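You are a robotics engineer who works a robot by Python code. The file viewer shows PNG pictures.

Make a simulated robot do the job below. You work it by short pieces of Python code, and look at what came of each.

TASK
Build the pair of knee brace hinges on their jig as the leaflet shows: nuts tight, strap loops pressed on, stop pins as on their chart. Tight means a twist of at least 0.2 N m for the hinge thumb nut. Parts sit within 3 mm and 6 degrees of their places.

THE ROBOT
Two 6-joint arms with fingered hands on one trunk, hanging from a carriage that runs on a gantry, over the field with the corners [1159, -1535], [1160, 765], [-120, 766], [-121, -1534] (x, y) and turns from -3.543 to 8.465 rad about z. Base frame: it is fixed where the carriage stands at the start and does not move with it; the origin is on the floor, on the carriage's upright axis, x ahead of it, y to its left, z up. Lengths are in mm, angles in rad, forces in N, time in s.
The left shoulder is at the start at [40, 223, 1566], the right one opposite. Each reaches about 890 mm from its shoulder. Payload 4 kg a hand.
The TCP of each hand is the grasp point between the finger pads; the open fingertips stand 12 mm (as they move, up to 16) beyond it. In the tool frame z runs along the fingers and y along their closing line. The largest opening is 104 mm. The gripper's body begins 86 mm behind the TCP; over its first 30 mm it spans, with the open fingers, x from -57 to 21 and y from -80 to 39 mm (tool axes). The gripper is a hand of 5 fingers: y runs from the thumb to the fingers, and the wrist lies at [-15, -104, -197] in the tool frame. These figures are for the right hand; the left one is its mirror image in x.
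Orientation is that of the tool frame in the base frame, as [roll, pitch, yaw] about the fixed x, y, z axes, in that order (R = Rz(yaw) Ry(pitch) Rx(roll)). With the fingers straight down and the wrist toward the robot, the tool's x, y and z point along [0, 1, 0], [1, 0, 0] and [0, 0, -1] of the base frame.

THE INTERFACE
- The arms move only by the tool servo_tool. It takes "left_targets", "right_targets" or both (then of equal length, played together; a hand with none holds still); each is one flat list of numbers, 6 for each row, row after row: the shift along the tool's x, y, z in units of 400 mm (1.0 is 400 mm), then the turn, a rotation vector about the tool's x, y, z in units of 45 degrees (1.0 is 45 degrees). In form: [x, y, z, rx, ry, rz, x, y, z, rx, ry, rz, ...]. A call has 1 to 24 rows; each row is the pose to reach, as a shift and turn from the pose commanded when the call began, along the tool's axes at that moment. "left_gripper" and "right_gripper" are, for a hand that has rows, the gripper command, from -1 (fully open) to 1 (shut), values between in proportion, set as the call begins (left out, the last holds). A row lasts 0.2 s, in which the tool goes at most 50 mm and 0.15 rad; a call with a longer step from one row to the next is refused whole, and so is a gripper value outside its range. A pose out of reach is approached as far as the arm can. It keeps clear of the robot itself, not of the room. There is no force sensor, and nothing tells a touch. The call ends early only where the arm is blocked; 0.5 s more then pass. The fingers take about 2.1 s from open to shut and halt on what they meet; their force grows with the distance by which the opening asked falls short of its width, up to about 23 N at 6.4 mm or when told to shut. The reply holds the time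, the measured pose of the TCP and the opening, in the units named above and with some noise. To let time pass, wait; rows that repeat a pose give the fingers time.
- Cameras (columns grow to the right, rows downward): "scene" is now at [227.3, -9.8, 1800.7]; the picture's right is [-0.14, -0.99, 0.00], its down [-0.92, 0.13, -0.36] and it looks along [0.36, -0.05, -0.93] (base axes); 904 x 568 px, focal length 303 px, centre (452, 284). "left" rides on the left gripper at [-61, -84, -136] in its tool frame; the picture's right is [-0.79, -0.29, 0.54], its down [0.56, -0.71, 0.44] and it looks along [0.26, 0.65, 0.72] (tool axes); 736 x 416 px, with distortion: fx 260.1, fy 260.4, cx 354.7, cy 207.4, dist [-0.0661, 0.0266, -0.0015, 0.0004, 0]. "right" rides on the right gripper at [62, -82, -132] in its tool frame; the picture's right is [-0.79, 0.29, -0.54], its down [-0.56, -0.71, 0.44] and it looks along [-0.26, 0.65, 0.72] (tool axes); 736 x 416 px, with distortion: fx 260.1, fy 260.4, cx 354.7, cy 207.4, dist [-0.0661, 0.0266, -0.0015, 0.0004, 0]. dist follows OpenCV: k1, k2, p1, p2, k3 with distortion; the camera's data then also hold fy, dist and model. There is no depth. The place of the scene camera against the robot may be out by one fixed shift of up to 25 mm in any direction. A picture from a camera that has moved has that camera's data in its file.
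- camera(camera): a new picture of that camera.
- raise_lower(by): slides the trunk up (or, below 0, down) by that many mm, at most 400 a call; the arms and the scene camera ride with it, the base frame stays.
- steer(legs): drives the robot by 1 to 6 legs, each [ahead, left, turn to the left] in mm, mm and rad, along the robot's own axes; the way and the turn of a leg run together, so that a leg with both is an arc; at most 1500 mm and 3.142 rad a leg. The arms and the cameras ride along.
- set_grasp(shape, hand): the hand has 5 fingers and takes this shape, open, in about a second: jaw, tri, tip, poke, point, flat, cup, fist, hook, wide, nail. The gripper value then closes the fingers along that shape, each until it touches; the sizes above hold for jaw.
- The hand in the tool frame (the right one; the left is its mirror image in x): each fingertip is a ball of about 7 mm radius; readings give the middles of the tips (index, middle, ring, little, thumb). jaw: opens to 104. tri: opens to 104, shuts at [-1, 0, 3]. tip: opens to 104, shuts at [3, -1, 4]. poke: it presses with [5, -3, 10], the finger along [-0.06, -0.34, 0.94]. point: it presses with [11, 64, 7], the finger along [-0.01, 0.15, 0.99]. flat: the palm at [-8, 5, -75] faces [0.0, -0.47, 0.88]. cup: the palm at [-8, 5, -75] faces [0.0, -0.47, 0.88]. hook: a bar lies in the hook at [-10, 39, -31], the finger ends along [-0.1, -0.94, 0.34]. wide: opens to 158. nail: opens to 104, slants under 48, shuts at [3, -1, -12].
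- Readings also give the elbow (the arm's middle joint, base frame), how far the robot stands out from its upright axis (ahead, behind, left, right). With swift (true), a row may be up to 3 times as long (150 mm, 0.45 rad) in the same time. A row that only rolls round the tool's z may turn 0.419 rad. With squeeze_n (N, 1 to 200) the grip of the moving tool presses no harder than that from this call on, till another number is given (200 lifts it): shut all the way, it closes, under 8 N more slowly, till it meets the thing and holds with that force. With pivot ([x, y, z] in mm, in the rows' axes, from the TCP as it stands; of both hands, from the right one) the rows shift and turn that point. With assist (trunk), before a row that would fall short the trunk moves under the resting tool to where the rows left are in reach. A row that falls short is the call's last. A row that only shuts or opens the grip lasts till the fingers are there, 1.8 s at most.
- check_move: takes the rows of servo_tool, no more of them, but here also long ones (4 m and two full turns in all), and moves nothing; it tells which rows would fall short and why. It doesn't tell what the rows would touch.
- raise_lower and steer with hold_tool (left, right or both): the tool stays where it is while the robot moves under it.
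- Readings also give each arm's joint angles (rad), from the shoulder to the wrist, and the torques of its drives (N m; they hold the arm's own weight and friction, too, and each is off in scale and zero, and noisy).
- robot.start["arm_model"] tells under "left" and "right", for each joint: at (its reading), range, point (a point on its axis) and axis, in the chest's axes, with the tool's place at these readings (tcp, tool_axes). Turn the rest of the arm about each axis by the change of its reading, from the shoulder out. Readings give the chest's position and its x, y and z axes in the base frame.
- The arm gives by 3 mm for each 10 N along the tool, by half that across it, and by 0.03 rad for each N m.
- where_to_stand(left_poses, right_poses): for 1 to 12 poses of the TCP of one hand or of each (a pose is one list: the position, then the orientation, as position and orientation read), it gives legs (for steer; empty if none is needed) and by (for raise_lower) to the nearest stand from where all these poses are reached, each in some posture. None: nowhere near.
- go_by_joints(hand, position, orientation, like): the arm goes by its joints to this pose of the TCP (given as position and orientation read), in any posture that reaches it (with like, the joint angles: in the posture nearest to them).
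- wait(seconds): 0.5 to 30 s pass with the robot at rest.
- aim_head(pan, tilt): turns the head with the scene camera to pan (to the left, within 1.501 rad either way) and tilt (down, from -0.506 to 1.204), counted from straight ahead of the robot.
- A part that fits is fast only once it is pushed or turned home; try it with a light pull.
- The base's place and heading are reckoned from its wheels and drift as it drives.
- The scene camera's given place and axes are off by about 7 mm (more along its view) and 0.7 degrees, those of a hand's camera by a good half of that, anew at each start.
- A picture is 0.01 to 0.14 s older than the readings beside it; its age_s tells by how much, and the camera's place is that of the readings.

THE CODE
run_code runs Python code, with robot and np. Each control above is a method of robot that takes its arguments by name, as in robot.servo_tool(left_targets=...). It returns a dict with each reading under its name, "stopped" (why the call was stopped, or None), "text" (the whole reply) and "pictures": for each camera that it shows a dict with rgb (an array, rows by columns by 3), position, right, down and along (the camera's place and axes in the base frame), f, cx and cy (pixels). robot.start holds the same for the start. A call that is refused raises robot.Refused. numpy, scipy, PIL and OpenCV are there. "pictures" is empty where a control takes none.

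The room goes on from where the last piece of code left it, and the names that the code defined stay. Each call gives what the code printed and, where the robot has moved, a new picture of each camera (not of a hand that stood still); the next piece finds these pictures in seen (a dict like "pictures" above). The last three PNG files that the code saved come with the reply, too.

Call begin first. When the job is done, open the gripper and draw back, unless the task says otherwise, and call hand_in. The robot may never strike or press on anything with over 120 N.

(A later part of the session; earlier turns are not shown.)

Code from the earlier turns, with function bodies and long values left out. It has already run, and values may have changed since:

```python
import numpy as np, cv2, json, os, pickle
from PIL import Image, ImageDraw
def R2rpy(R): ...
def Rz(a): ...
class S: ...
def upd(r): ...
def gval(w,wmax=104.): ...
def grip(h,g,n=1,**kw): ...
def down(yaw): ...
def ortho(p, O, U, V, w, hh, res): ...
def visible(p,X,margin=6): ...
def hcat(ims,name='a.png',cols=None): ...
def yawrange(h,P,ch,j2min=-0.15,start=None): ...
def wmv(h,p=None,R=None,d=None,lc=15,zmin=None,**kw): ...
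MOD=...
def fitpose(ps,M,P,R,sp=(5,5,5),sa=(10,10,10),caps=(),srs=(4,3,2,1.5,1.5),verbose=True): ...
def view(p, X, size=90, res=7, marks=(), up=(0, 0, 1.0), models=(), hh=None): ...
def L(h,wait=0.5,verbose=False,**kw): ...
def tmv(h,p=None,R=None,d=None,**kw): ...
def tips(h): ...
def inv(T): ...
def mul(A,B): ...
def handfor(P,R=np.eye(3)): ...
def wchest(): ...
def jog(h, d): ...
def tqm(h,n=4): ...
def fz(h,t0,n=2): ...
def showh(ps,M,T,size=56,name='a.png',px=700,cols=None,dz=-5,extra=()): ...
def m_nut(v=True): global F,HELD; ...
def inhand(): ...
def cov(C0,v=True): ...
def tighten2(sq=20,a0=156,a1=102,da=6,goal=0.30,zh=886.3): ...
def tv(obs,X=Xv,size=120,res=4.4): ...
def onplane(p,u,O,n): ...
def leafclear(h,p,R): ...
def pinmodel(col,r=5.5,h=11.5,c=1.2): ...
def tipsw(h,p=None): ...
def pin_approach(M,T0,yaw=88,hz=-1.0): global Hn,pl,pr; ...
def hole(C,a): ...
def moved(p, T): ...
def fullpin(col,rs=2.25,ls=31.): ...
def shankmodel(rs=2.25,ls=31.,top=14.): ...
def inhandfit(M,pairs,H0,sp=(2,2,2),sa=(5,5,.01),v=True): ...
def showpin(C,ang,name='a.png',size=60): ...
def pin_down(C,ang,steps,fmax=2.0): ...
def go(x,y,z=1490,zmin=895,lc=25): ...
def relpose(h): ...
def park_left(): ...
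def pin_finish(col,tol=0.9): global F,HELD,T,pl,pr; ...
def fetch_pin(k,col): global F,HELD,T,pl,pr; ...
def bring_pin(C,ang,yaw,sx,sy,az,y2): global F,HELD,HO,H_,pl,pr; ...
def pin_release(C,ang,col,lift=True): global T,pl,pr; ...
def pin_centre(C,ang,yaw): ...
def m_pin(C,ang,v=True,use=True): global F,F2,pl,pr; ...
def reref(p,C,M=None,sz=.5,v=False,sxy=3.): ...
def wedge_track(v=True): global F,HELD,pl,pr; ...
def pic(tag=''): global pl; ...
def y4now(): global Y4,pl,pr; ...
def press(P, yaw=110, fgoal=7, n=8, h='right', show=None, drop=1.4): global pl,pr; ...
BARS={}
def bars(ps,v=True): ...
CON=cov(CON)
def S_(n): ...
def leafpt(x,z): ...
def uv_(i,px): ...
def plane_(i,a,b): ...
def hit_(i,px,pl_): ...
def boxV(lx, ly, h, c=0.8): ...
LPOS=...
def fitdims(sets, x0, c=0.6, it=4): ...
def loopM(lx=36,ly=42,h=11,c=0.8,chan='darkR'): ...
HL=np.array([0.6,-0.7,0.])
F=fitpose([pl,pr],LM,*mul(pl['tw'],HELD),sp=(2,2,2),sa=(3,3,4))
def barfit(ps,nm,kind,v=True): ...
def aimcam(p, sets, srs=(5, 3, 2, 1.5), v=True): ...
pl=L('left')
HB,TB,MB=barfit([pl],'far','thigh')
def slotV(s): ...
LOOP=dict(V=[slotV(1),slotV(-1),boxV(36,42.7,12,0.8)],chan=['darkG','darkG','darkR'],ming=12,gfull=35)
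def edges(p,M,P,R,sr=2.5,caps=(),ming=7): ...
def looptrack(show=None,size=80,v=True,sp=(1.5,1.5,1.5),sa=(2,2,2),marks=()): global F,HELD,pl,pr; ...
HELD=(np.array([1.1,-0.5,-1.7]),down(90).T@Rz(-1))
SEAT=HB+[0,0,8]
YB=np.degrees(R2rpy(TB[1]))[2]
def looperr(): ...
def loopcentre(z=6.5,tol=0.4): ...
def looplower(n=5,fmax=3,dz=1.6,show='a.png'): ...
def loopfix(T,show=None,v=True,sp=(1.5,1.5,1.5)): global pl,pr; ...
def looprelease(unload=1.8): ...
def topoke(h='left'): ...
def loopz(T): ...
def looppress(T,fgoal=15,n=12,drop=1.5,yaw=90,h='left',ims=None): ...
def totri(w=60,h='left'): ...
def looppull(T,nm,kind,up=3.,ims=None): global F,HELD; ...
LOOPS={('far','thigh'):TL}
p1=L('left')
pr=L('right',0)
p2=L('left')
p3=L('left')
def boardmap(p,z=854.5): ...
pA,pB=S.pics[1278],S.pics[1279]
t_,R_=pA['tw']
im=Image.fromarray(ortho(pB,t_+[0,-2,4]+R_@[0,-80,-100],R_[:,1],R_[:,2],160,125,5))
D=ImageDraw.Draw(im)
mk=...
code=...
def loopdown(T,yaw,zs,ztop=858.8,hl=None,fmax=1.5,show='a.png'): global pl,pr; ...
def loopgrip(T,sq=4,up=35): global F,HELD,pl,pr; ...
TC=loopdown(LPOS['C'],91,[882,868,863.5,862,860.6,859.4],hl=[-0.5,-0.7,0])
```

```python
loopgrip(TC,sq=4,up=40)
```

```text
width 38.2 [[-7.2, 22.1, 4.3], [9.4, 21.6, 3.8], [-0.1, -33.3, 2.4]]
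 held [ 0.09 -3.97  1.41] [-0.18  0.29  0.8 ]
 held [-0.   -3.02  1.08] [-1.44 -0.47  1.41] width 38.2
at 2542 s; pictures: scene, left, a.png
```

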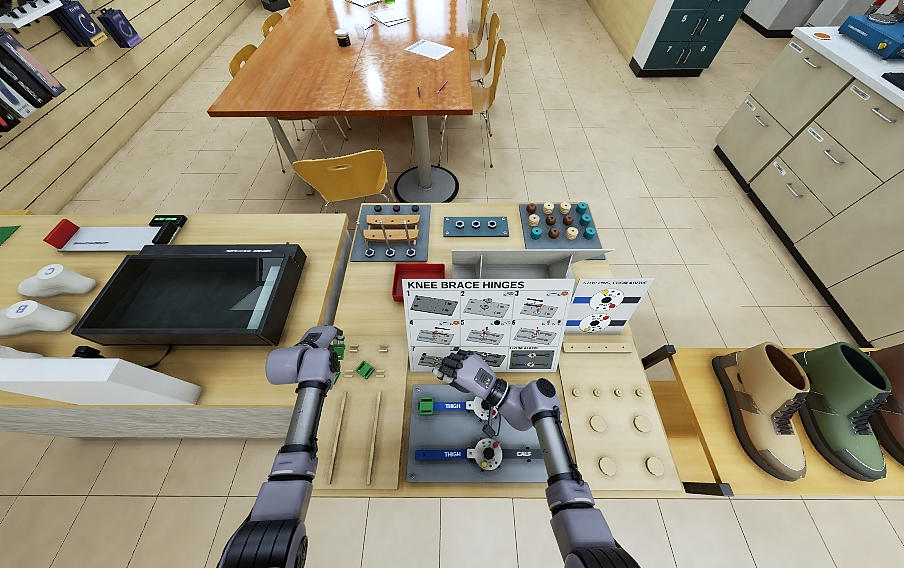

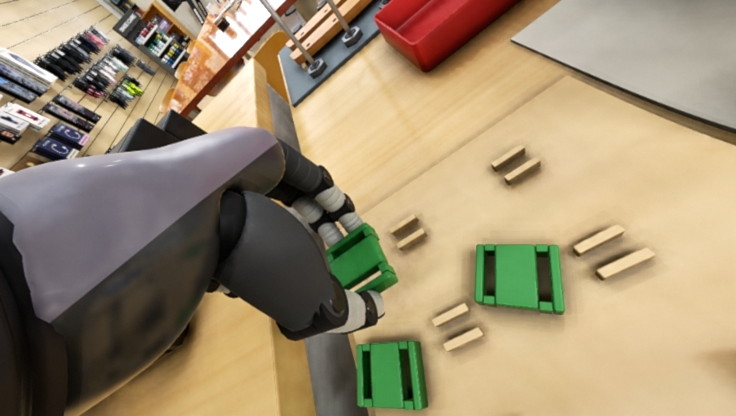

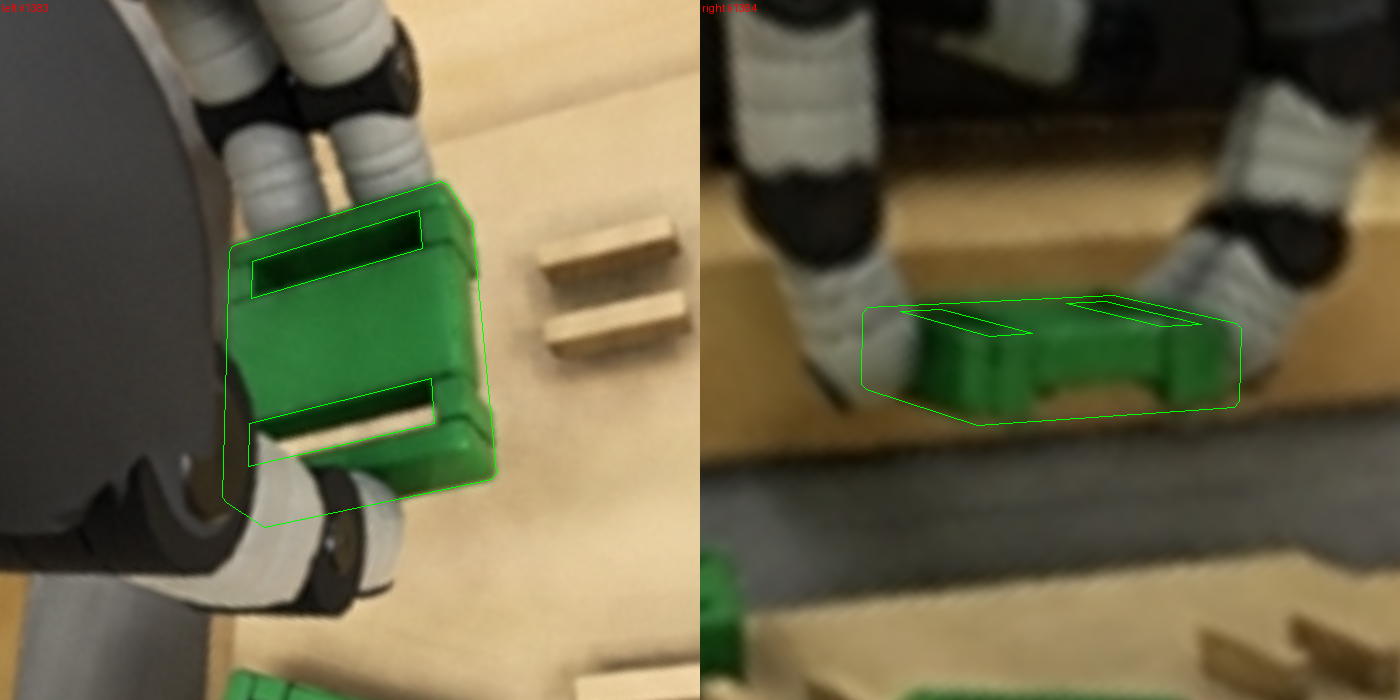

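```python
code='''
def looptarget(nm,kind,hz):
    global HB,TB,MB,SEAT,YB,pl,pr
    H0={'thigh':62.5,'calf':358.3}[kind]; y0=-13.1 if nm=='far' else -125.
    wmv('left',[H0-28,y0+17,hz],down(90),zmin=888 if kind=='thigh' else 892); pl=L('left'); pr=L('right',0)
    c=mul(pl['tw'],HELD)[0]; pl['caps']=pl['caps']+[(c+[0,-8,-6],c+[0,8,-6],25)]
    HB,TB,MB=barfit([pl],nm,kind); HB2,TB,MB=barfit([pl,pr],nm,kind); print('  lm',pl['nlm'],pr['nlm'])
    HB=HB2; SEAT=HB+[0,0,8.7]; YB=np.degrees(R2rpy(TB[1]))[2]
    hcat([view(p,HB+[0,0,7],110,7,models=[(MB,*TB)]) for p in (pl,pr)],'a.png')
'''
open('/workdir/runs/start0/lib26.py','a').write(code); exec(code)
wmv('left',[-135,10,945],down(90),zmin=885); go(330,-525)
BARS[('near','thigh')]=(BARS[('near','thigh')][0],Rz(0.5))
looptarget('near','thigh',905)
```

```text
stand [ 329.67 -524.32 1492.38] hd 89.49
  reloc left n 37 med 0.05 dp [ 0.6  -0.63 -0.68] [0.01 0.08 0.1 ]
  WB yaw 0.15 shift at the jig [ 0.54  1.29 -0.6 ] chest [ 331.03 -524.42 1491.7 ]
 bar near thigh hole [  62.05 -126.82  862.45] rpy [-0.22 -0.13  0.94] n [98]
 bar near thigh hole [  62.12 -126.89  862.61] rpy [-0.22 -0.15  1.01] n [98, 73]
  lm 22 8
at 2549 s; pictures: scene, right, left, a.png
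```

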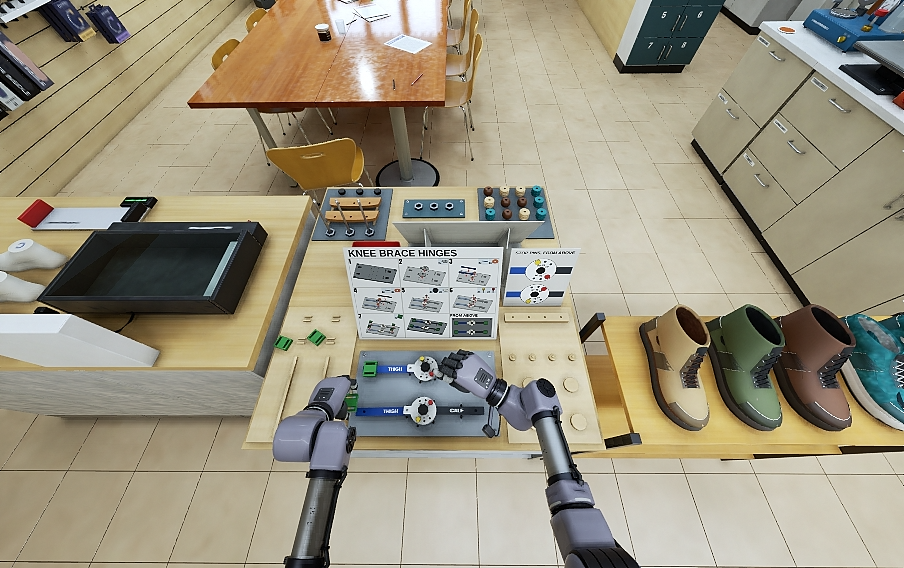

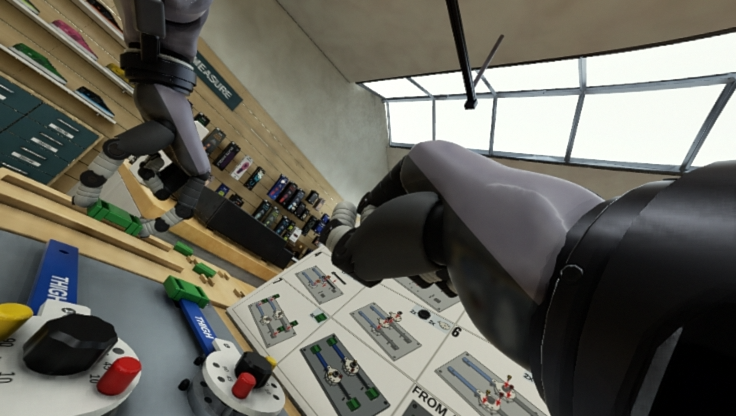

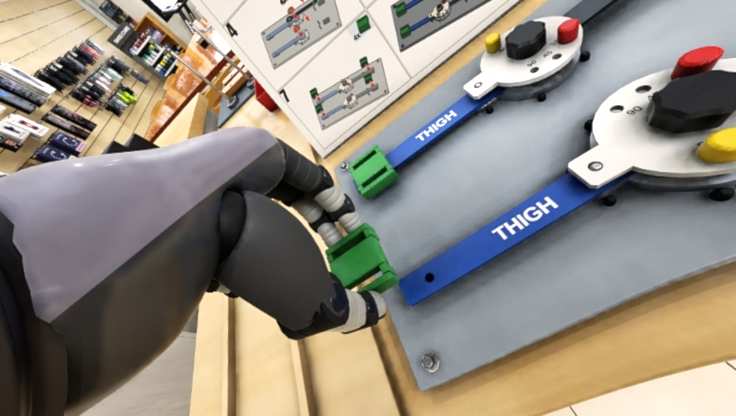

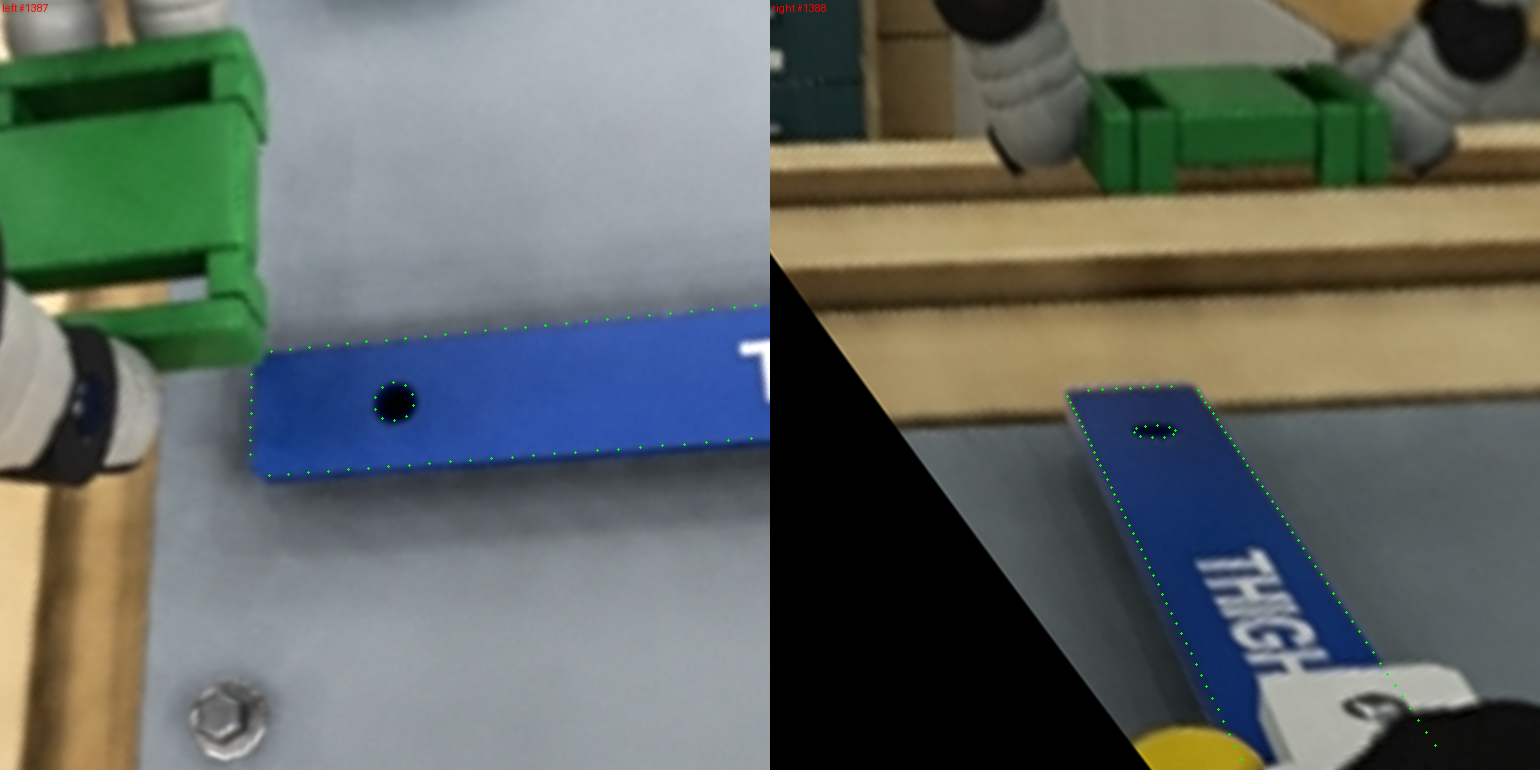

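```python
SEAT=HB+[0.15,0,8.7]
tmv('left',*handfor(SEAT+[0,0,16],Rz(YB)),step=12); looptrack(sp=(2,2,2),sa=(4,4,4))
tmv('left',*handfor(SEAT+[0,0,9],Rz(YB)),step=6); looptrack()
ok=loopcentre(z=6,tol=0.5); showh([pl,pr],LOOP,F,size=80)
```

```text
loop [  63.82 -127.8   889.56] [0.47 1.02 1.48] held [-0.56 -4.31 -0.23] lm 24 8 n [162, 76] w 38.9
  loop [  61.94 -126.57  879.22] [ 0.43 -1.15 -0.53] held [ 0.13 -4.11  0.45] lm 22 8 n [157, 72] w 36.7
  loop [  62.76 -126.07  876.62] [-0.37 -1.08  2.13] held [-0.34 -4.09  0.37] lm 17 8 n [160, 72] w 37.3
   centre 0 err [0.65 0.67]
   centre 1 err [-1.75 -1.09]
   centre 2 err [0.85 0.37]
   centre 3 err [-0.51 -1.11]
   centre 4 err [ 0.04 -0.83]
   centre 5 err [-0.45 -0.59]
   centre 6 err [-0.38 -0.47]
  centred True [-0.51 -0.39  5.23] [-0.47 -0.76  0.49]
at 2563 s; pictures: scene, left, a.png
```

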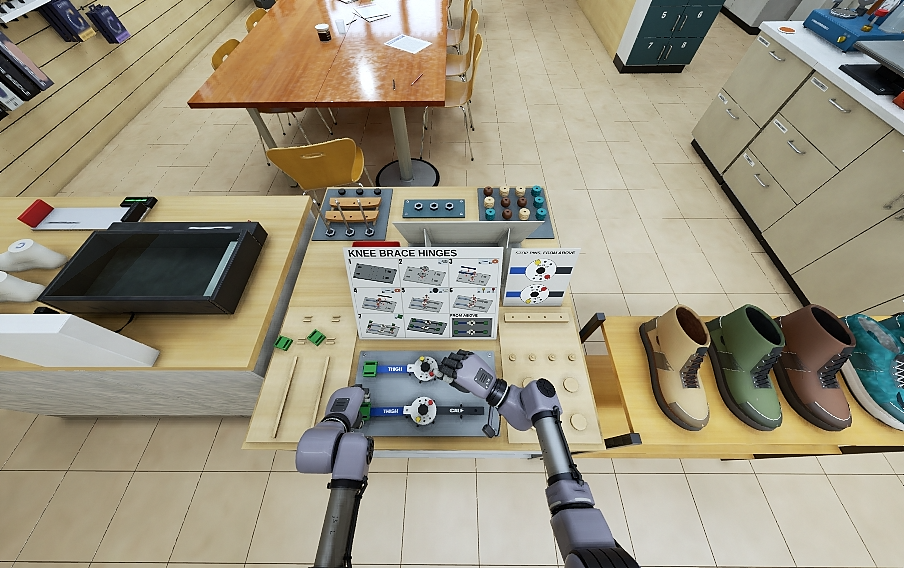

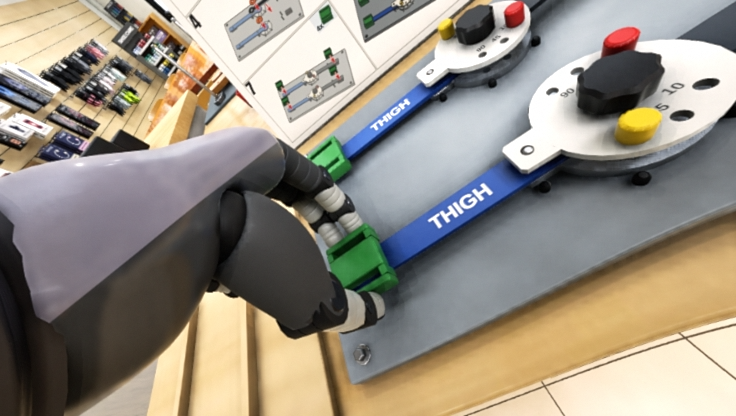

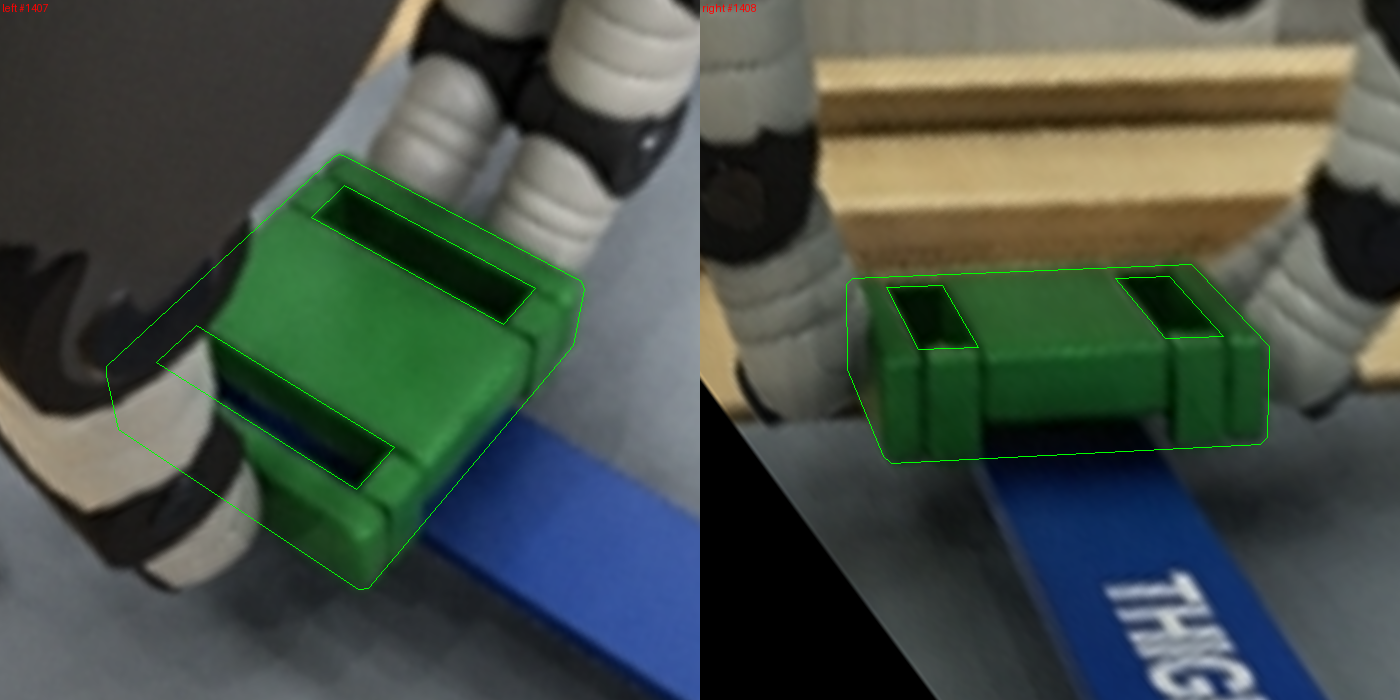

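```python
t0=looplower(n=5,fmax=2.5,dz=1.5); print(S.r['left_width'])
```

```text
0 loop-seat [ 0.08 -0.74  4.48] [-0.64 -0.69  0.58] held z -0.2 f [ 0.07 -0.61  1.08]
   centre 0 err [ 0.1  -0.63]
   centre 1 err [0.77 0.44]
   centre 2 err [0.22 0.06]
    1 loop-seat [0.3  0.57 2.49] [-1.78  1.87  0.97] held z -0.0 f [ 0.3  -0.47  0.54]
    2 loop-seat [0.27 0.81 0.4 ] [-2.03  1.83  1.08] held z -0.1 f [-0.05 -0.67  0.55]
    3 loop-seat [-0.17  0.82  0.03] [-1.48  0.46  0.9 ] held z -0.4 f [-0.03 -0.17  1.12]
36.4
at 2577 s; pictures: scene, left, a.png
```

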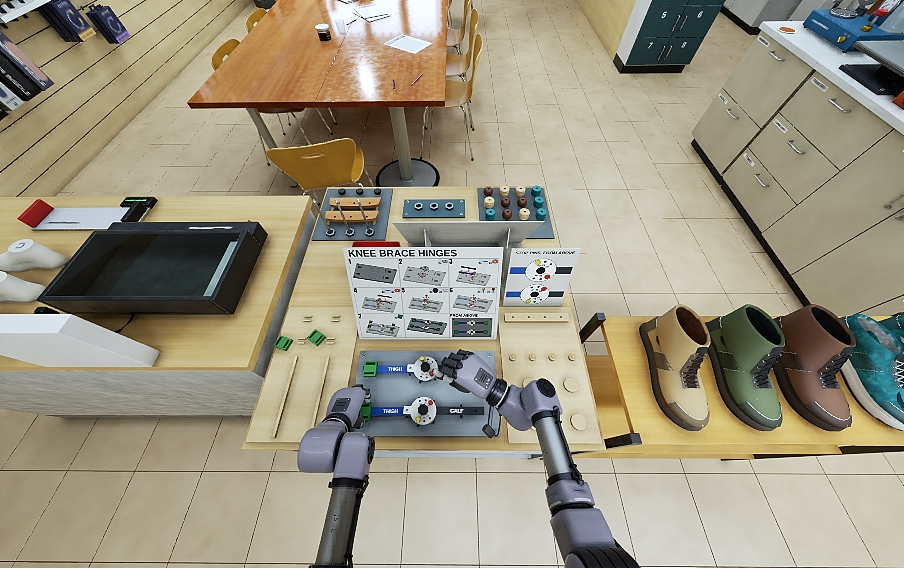

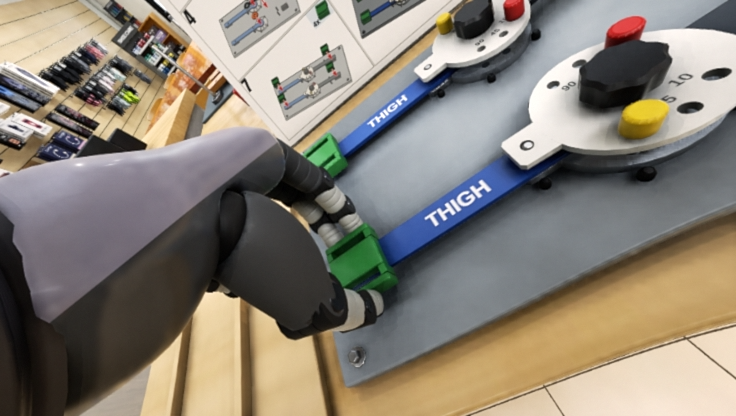

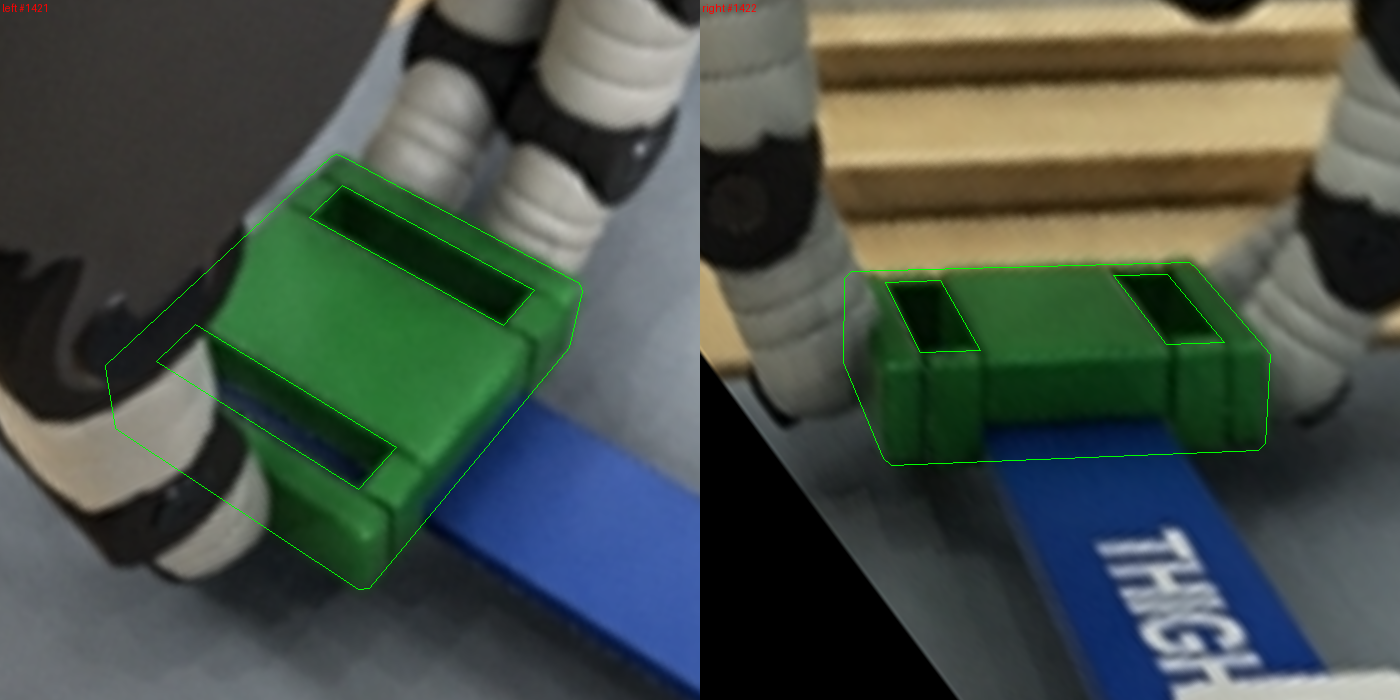

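```python
def barz(nm,kind):
    M=dict(MOD[kind]); E=M['E']; M['E']=E[(np.abs(E[:,0])>70)&(np.abs(E[:,0])<(138 if kind=='thigh' else 118))]
    B=fitpose([pl,pr],M,*BARS[(nm,kind)],sp=(.05,.5,.5),sa=(1,1.5,1),verbose=False); return (B[0]+B[1]@[-158 if kind=='thigh' else 137.7,0,0])[2]
print(F[0][2],barz('near','thigh'))
wmv('left',d=[0,0,2.4],step=1.2); looptrack(); print(F[0][2],barz('near','thigh')); i1=view(pr,SEAT,70,7)
wmv('left',d=[0,0,-2.4],step=1.2); looptrack(); print(F[0][2],barz('near','thigh'),fz('left',t0,2)[0]); i2=view(pr,SEAT,70,7)
hcat([i1,i2],'a.png')
```

```text
871.334265872248 860.2095709666476
  loop [  62.44 -126.24  873.62] [-1.72  1.97  1.87] held [-0.43 -3.96  0.02] lm 16 8 n [143, 51] w 36.2
873.6165620895395 859.9966624874404
  loop [  62.62 -125.91  871.42] [-1.47  0.5   1.88] held [-0.38 -4.05 -0.43] lm 15 8 n [129, 45] w 34.1
871.4156101225119 859.8789927667746 [ 0.11 -0.41  2.68]
at 2581 s; pictures: scene, a.png
```

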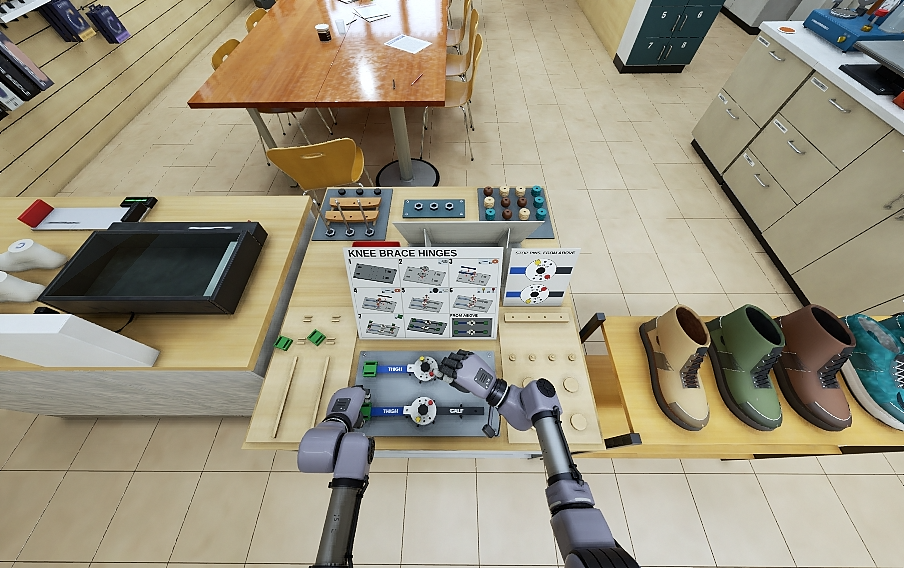

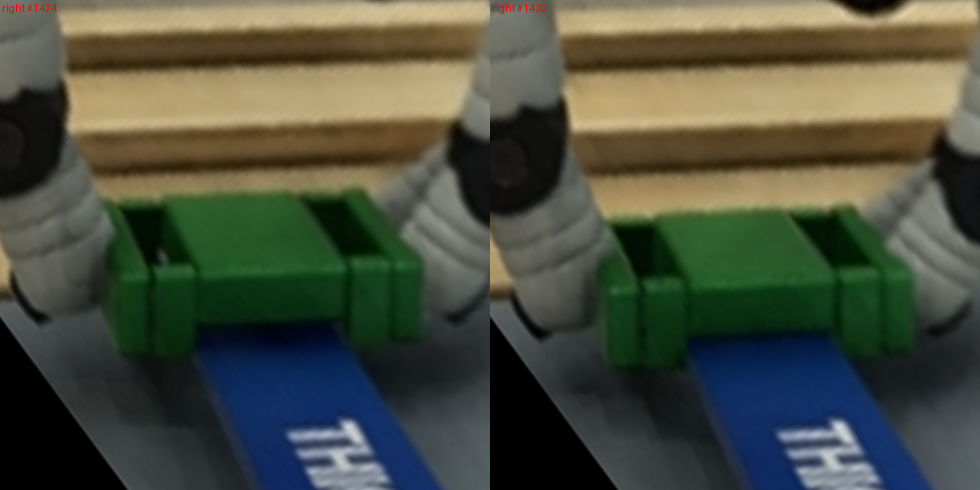

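```python
TL=looprelease(unload=0.)
wmv('left',d=[0,0,22],step=12); topoke()
ims=[]; looppress(TL,fgoal=17,n=12,ims=ims); hcat(ims,'b.png')
```

```text
open 60.1
  loop-seat [ 0.16  0.56 -0.11] [-0.25  0.26  1.61] lm 22 8 n [220, 100]
    before z 0.29
    0 tip-top [-1.03 -0.47  2.56] force [ 0.07 -0.28  0.29] loop z 0.32 [-0.05 -0.7 ]
    1 tip-top [0.09 0.42 1.32] force [ 0.03  0.09 -0.47] loop z 0.27 [ 0.   -0.32]
    2 tip-top [ 0.26  0.21 -0.02] force [-0.04 -0.2   0.28] loop z 0.28 [ 0.04 -0.35]
    3 tip-top [-1.52  1.26 -0.27] force [ 0.61 -0.09  1.81] loop z 0.12 [ 0.05 -0.4 ]
    4 tip-top [-0.92  2.   -0.68] force [ 1.13 -1.55  5.98] loop z 0.20 [-0.06 -0.23]
    5 tip-top [-0.84  2.9  -0.03] force [ 0.46 -2.38 10.32] loop z 0.17 [ 0.13 -0.07]
    6 tip-top [-1.02  3.64  0.76] force [ 2.1  -1.61 13.51] loop z 0.25 [-0.04 -0.18]
    7 tip-top [-0.94  3.71  1.44] force [ 1.34  1.03 14.12] loop z 0.44 [-0.07 -0.34]
    8 tip-top [-1.05  1.16  0.44] force [ 2.47  1.91 14.65] loop z 0.49 [-0.17 -0.59]
    9 tip-top [-1.33  0.81  0.57] force [ 2.47  3.59 14.64] loop z 0.44 [-0.12 -0.44]
    10 tip-top [-0.65  0.9   1.  ] force [ 3.24  2.85 17.67] loop z 0.48 [-0.17 -0.48]
    after z 0.66
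at 2612 s; pictures: scene, left, a.png, b.png
```

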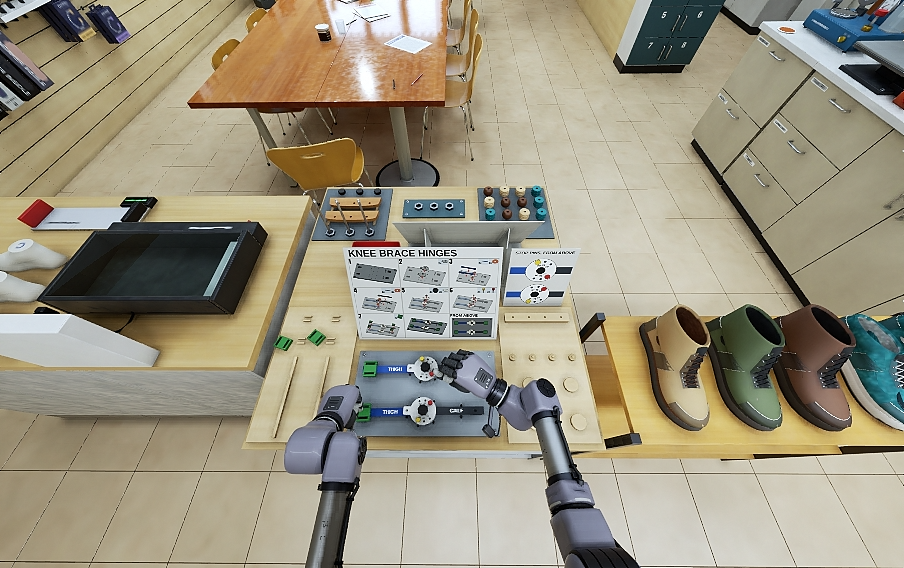

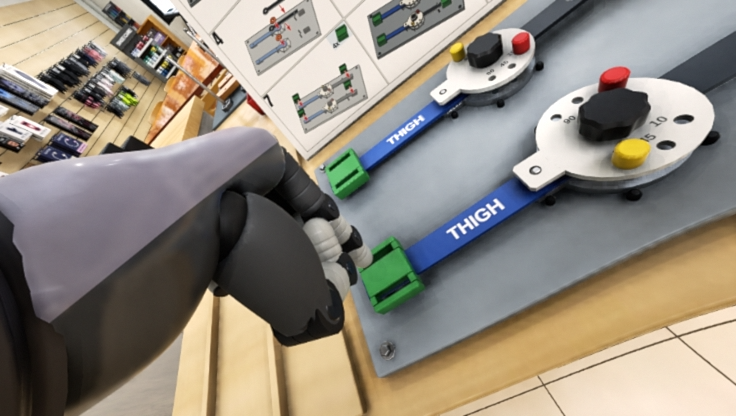

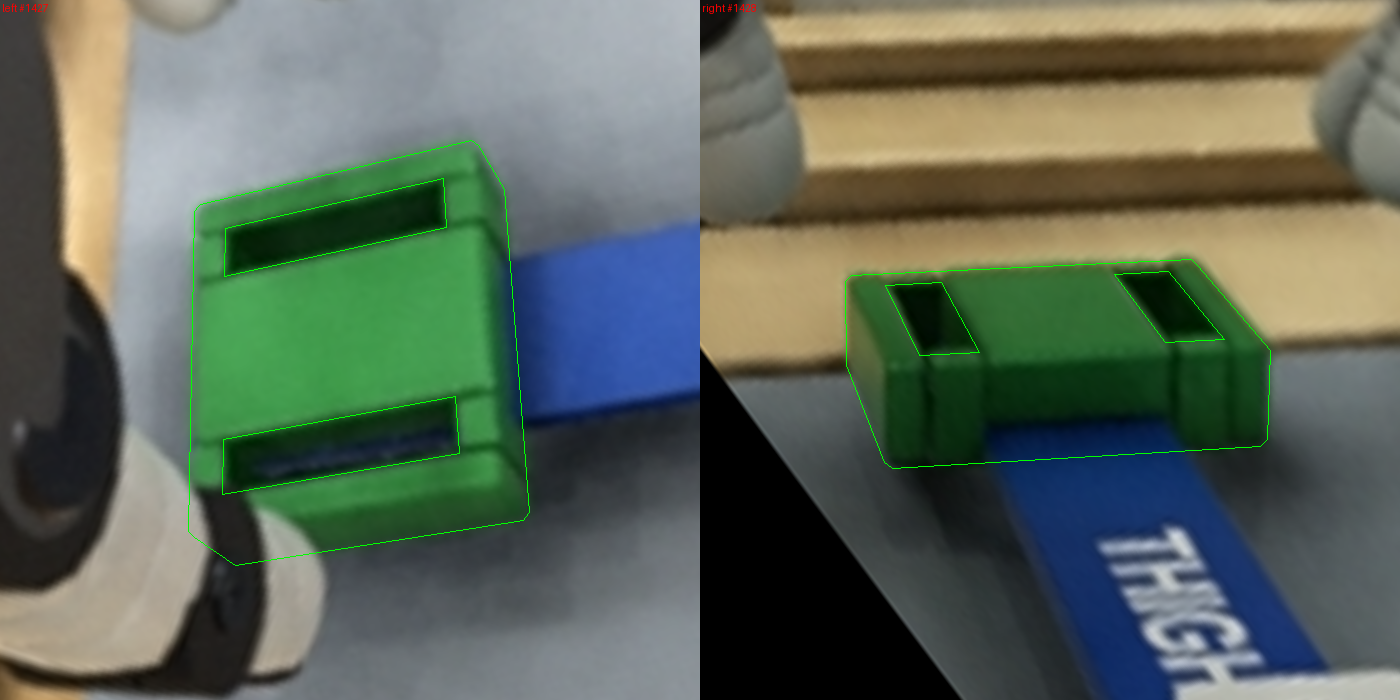

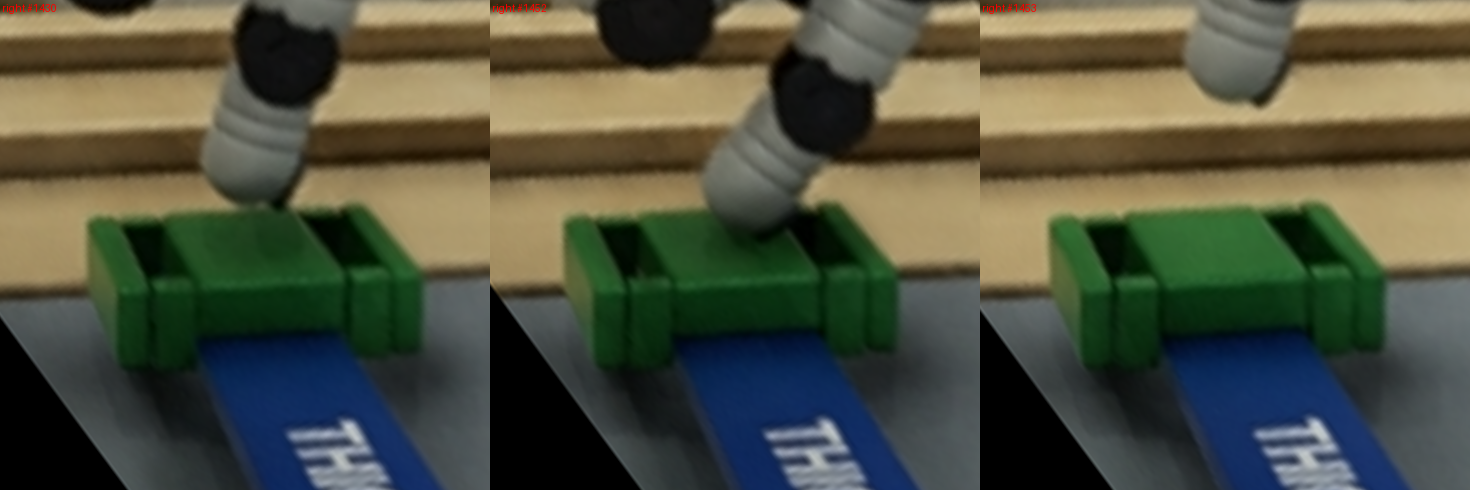

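```python
TL=loopfix(TL)
wmv('left',d=[0,0,15],step=12); totri()
ims=[]; looppull(TL,'near','thigh',ims=ims); hcat(ims,'b.png')
```

```text
loop-seat [-0.56 -2.21 -0.18] [0.58 1.32 2.59] lm 25 8 n [192, 95]
   centre 0 err [-0.3   0.08]
   pull 0 loop [ 0.13 -3.31  0.59] bar at hole z 850.14 loop-bar 21.75 f [0. 0. 0.]
   pull 1 loop [ 0.15 -3.27  2.2 ] bar at hole z 857.98 loop-bar 15.53 f [-0.51  0.2  -1.06]
   pull 2 loop [ 0.24 -4.    3.38] bar at hole z 855.43 loop-bar 19.25 f [-0.74  0.22 -1.78]
   back [ 0.16 -3.29  1.13] [-0.27 -0.79 -0.17]
at 2632 s; pictures: scene, left, b.png
```

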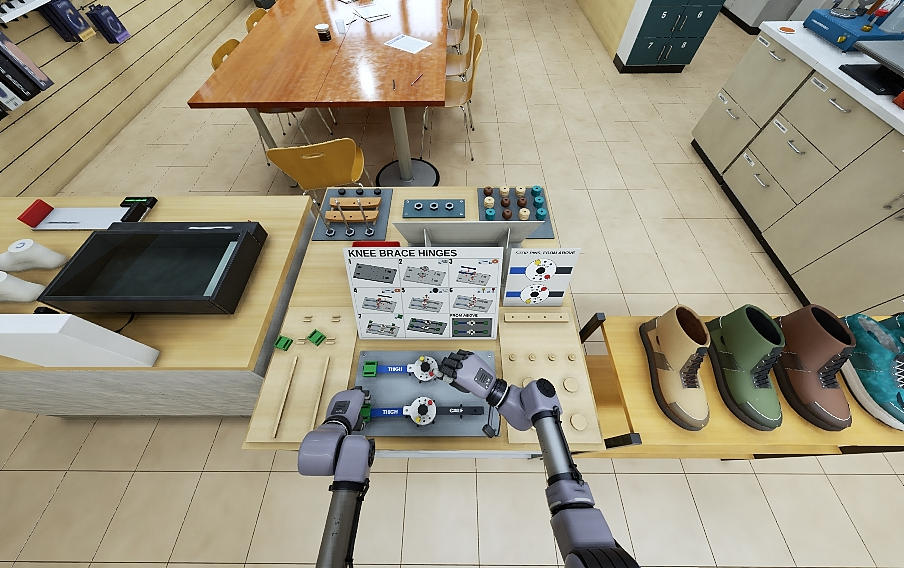

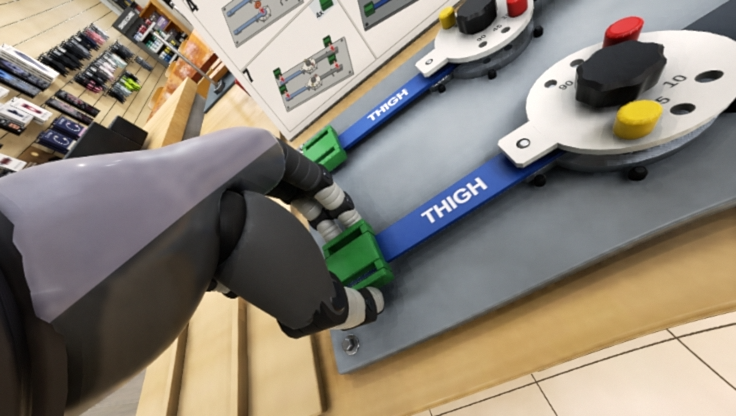

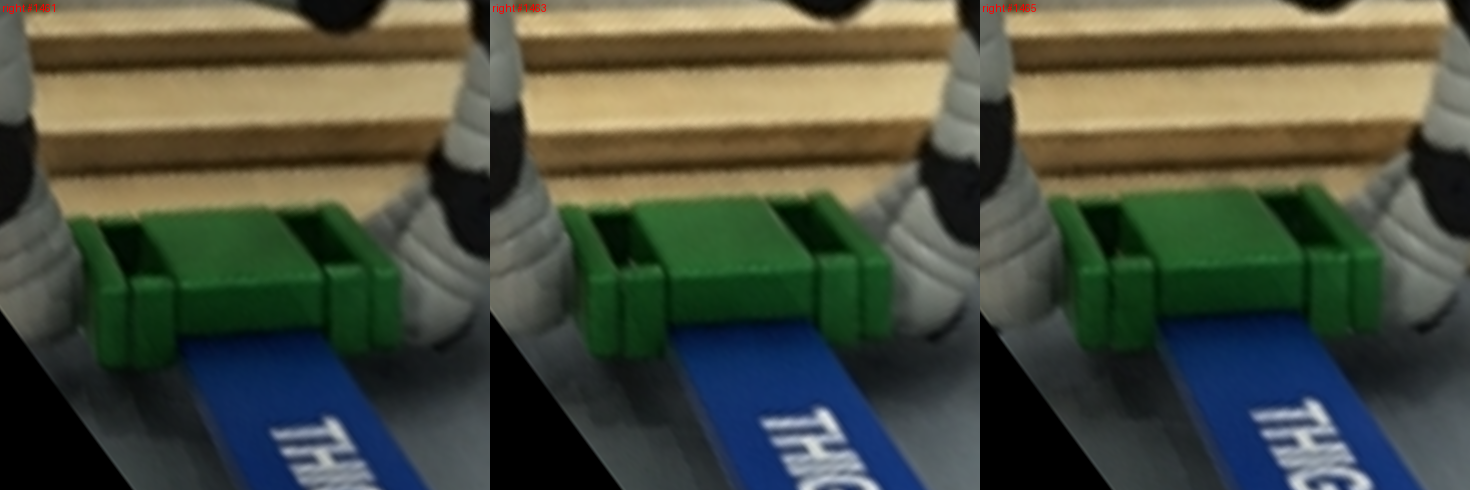

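```python
t0=tqm('left',2); CON=cov(CON)
for k in range(5):
    e=-125.1-F[0][1]
    if abs(e)<0.5: break
    jog('left',[0,float(np.clip(e,-2.2,2.2))]); looptrack(); print('     f',fz('left',t0,2)[0]); CON=cov(CON)
```

```text
cover [ 219.58 -124.86  872.11] [ 0.33  0.15 -0.31] n 262 res 0.37
  loop [  62.98 -128.07  871.89] [-0.77 -0.28  2.45] held [-0.1  -2.24 -3.19] lm 13 8 n [185, 63] w 39.5
     f [-0.87 -0.14 -0.57]
      cover [ 219.94 -124.    871.79] [-0.07  0.15 -0.52] n 262 res 0.37
  loop [  62.95 -126.9   872.41] [-0.86 -0.12  1.95] held [-0.   -2.25 -2.88] lm 13 8 n [179, 57] w 39.5
     f [-0.15 -0.22 -0.58]
      cover [ 220.13 -124.62  872.05] [-0.12  0.21 -0.81] n 248 res 0.41
  loop [  62.94 -124.99  871.99] [-1.21 -0.16  1.47] held [-0.07 -2.7  -3.19] lm 13 7 n [168, 56] w 38.9
     f [-0.39 -0.09 -1.07]
      cover [ 219.82 -124.16  871.63] [-0.05  0.3  -1.03] n 247 res 0.41
at 2640 s; pictures: scene, left
```

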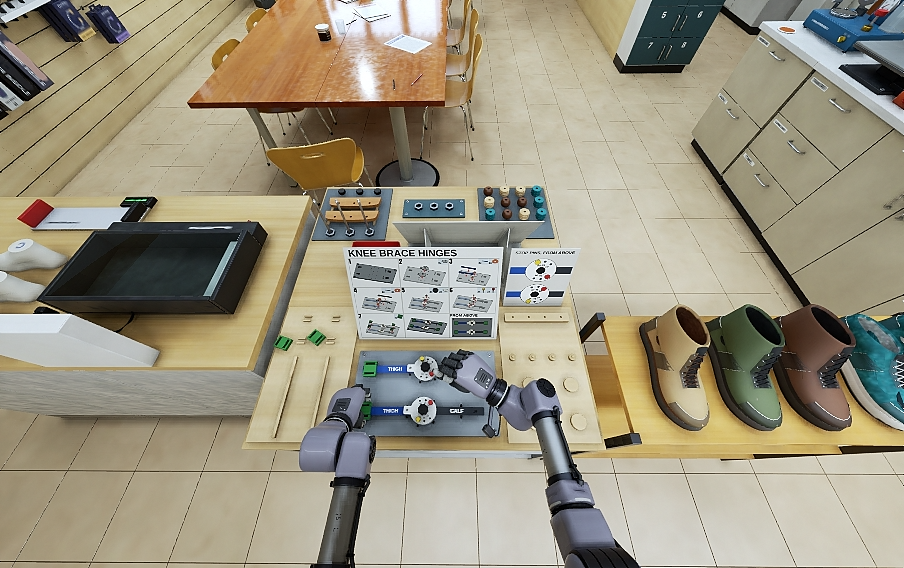

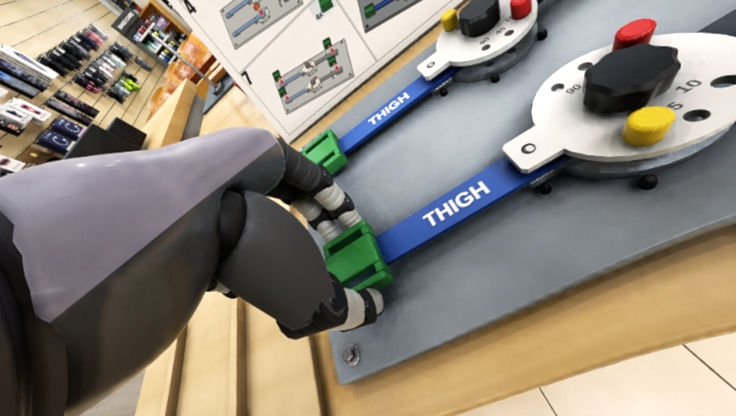

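```python
TL=looprelease(unload=0.); LOOPS[('near','thigh')]=TL; print(TL[0]); CON=cov(CON)
wmv('left',[20,-40,960],down(90)); go(170,-430)
wmv('left',[-170,140,925],down(85),zmin=900); p1=L('left')
wmv('left',[-225,110,945],down(72),zmin=905); p2=L('left')
for k in 'BD':
    ps=[p for p in (p1,p2) if visible(p,LPOS[k][0],10)]
    LPOS[k]=fitpose(ps,LOOP,np.r_[LPOS[k][0][:2],858.8],Rz(np.degrees(R2rpy(LPOS[k][1]))[2]),sp=(5,5,.3),sa=(.3,.3,8),srs=(5,3,2,1.5))
print(yawrange('left',[-118,-30,860],wchest()),yawrange('left',[-118,-30,900],wchest()),yawrange('left',[-120,87,860],wchest()),yawrange('left',[-212,68,860],wchest()))
```

```text
open 60.0
  loop-seat [0.52 1.89 0.07] [-0.61  0.45  1.47] lm 21 8 n [223, 89]
[  62.79 -125.    871.37]
      cover [ 220.19 -124.79  871.61] [ 0.53  0.36 -0.88] n 248 res 0.38
stand [ 166.99 -429.85 1491.2 ] hd 89.67
RELOC FAILED
fit P [-119.71   86.09  859.07] tilt/yaw [ 0.19  0.19 56.81] sd [0.03 0.04 0.11 0.23 0.2  0.08] n [338, 260] med 0.38
fit P [-216.58   67.61  858.11] tilt/yaw [ 0.    0.11 71.81] sd [0.03 0.06 0.19 0.25 0.22 0.11] n [286] med 0.15
[[-80, 140], [220, 250]] [[-50, 130], [230, 260]] [[10, 180]] [[30, 190]]
at 2652 s; pictures: scene, right, left, a.png
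```

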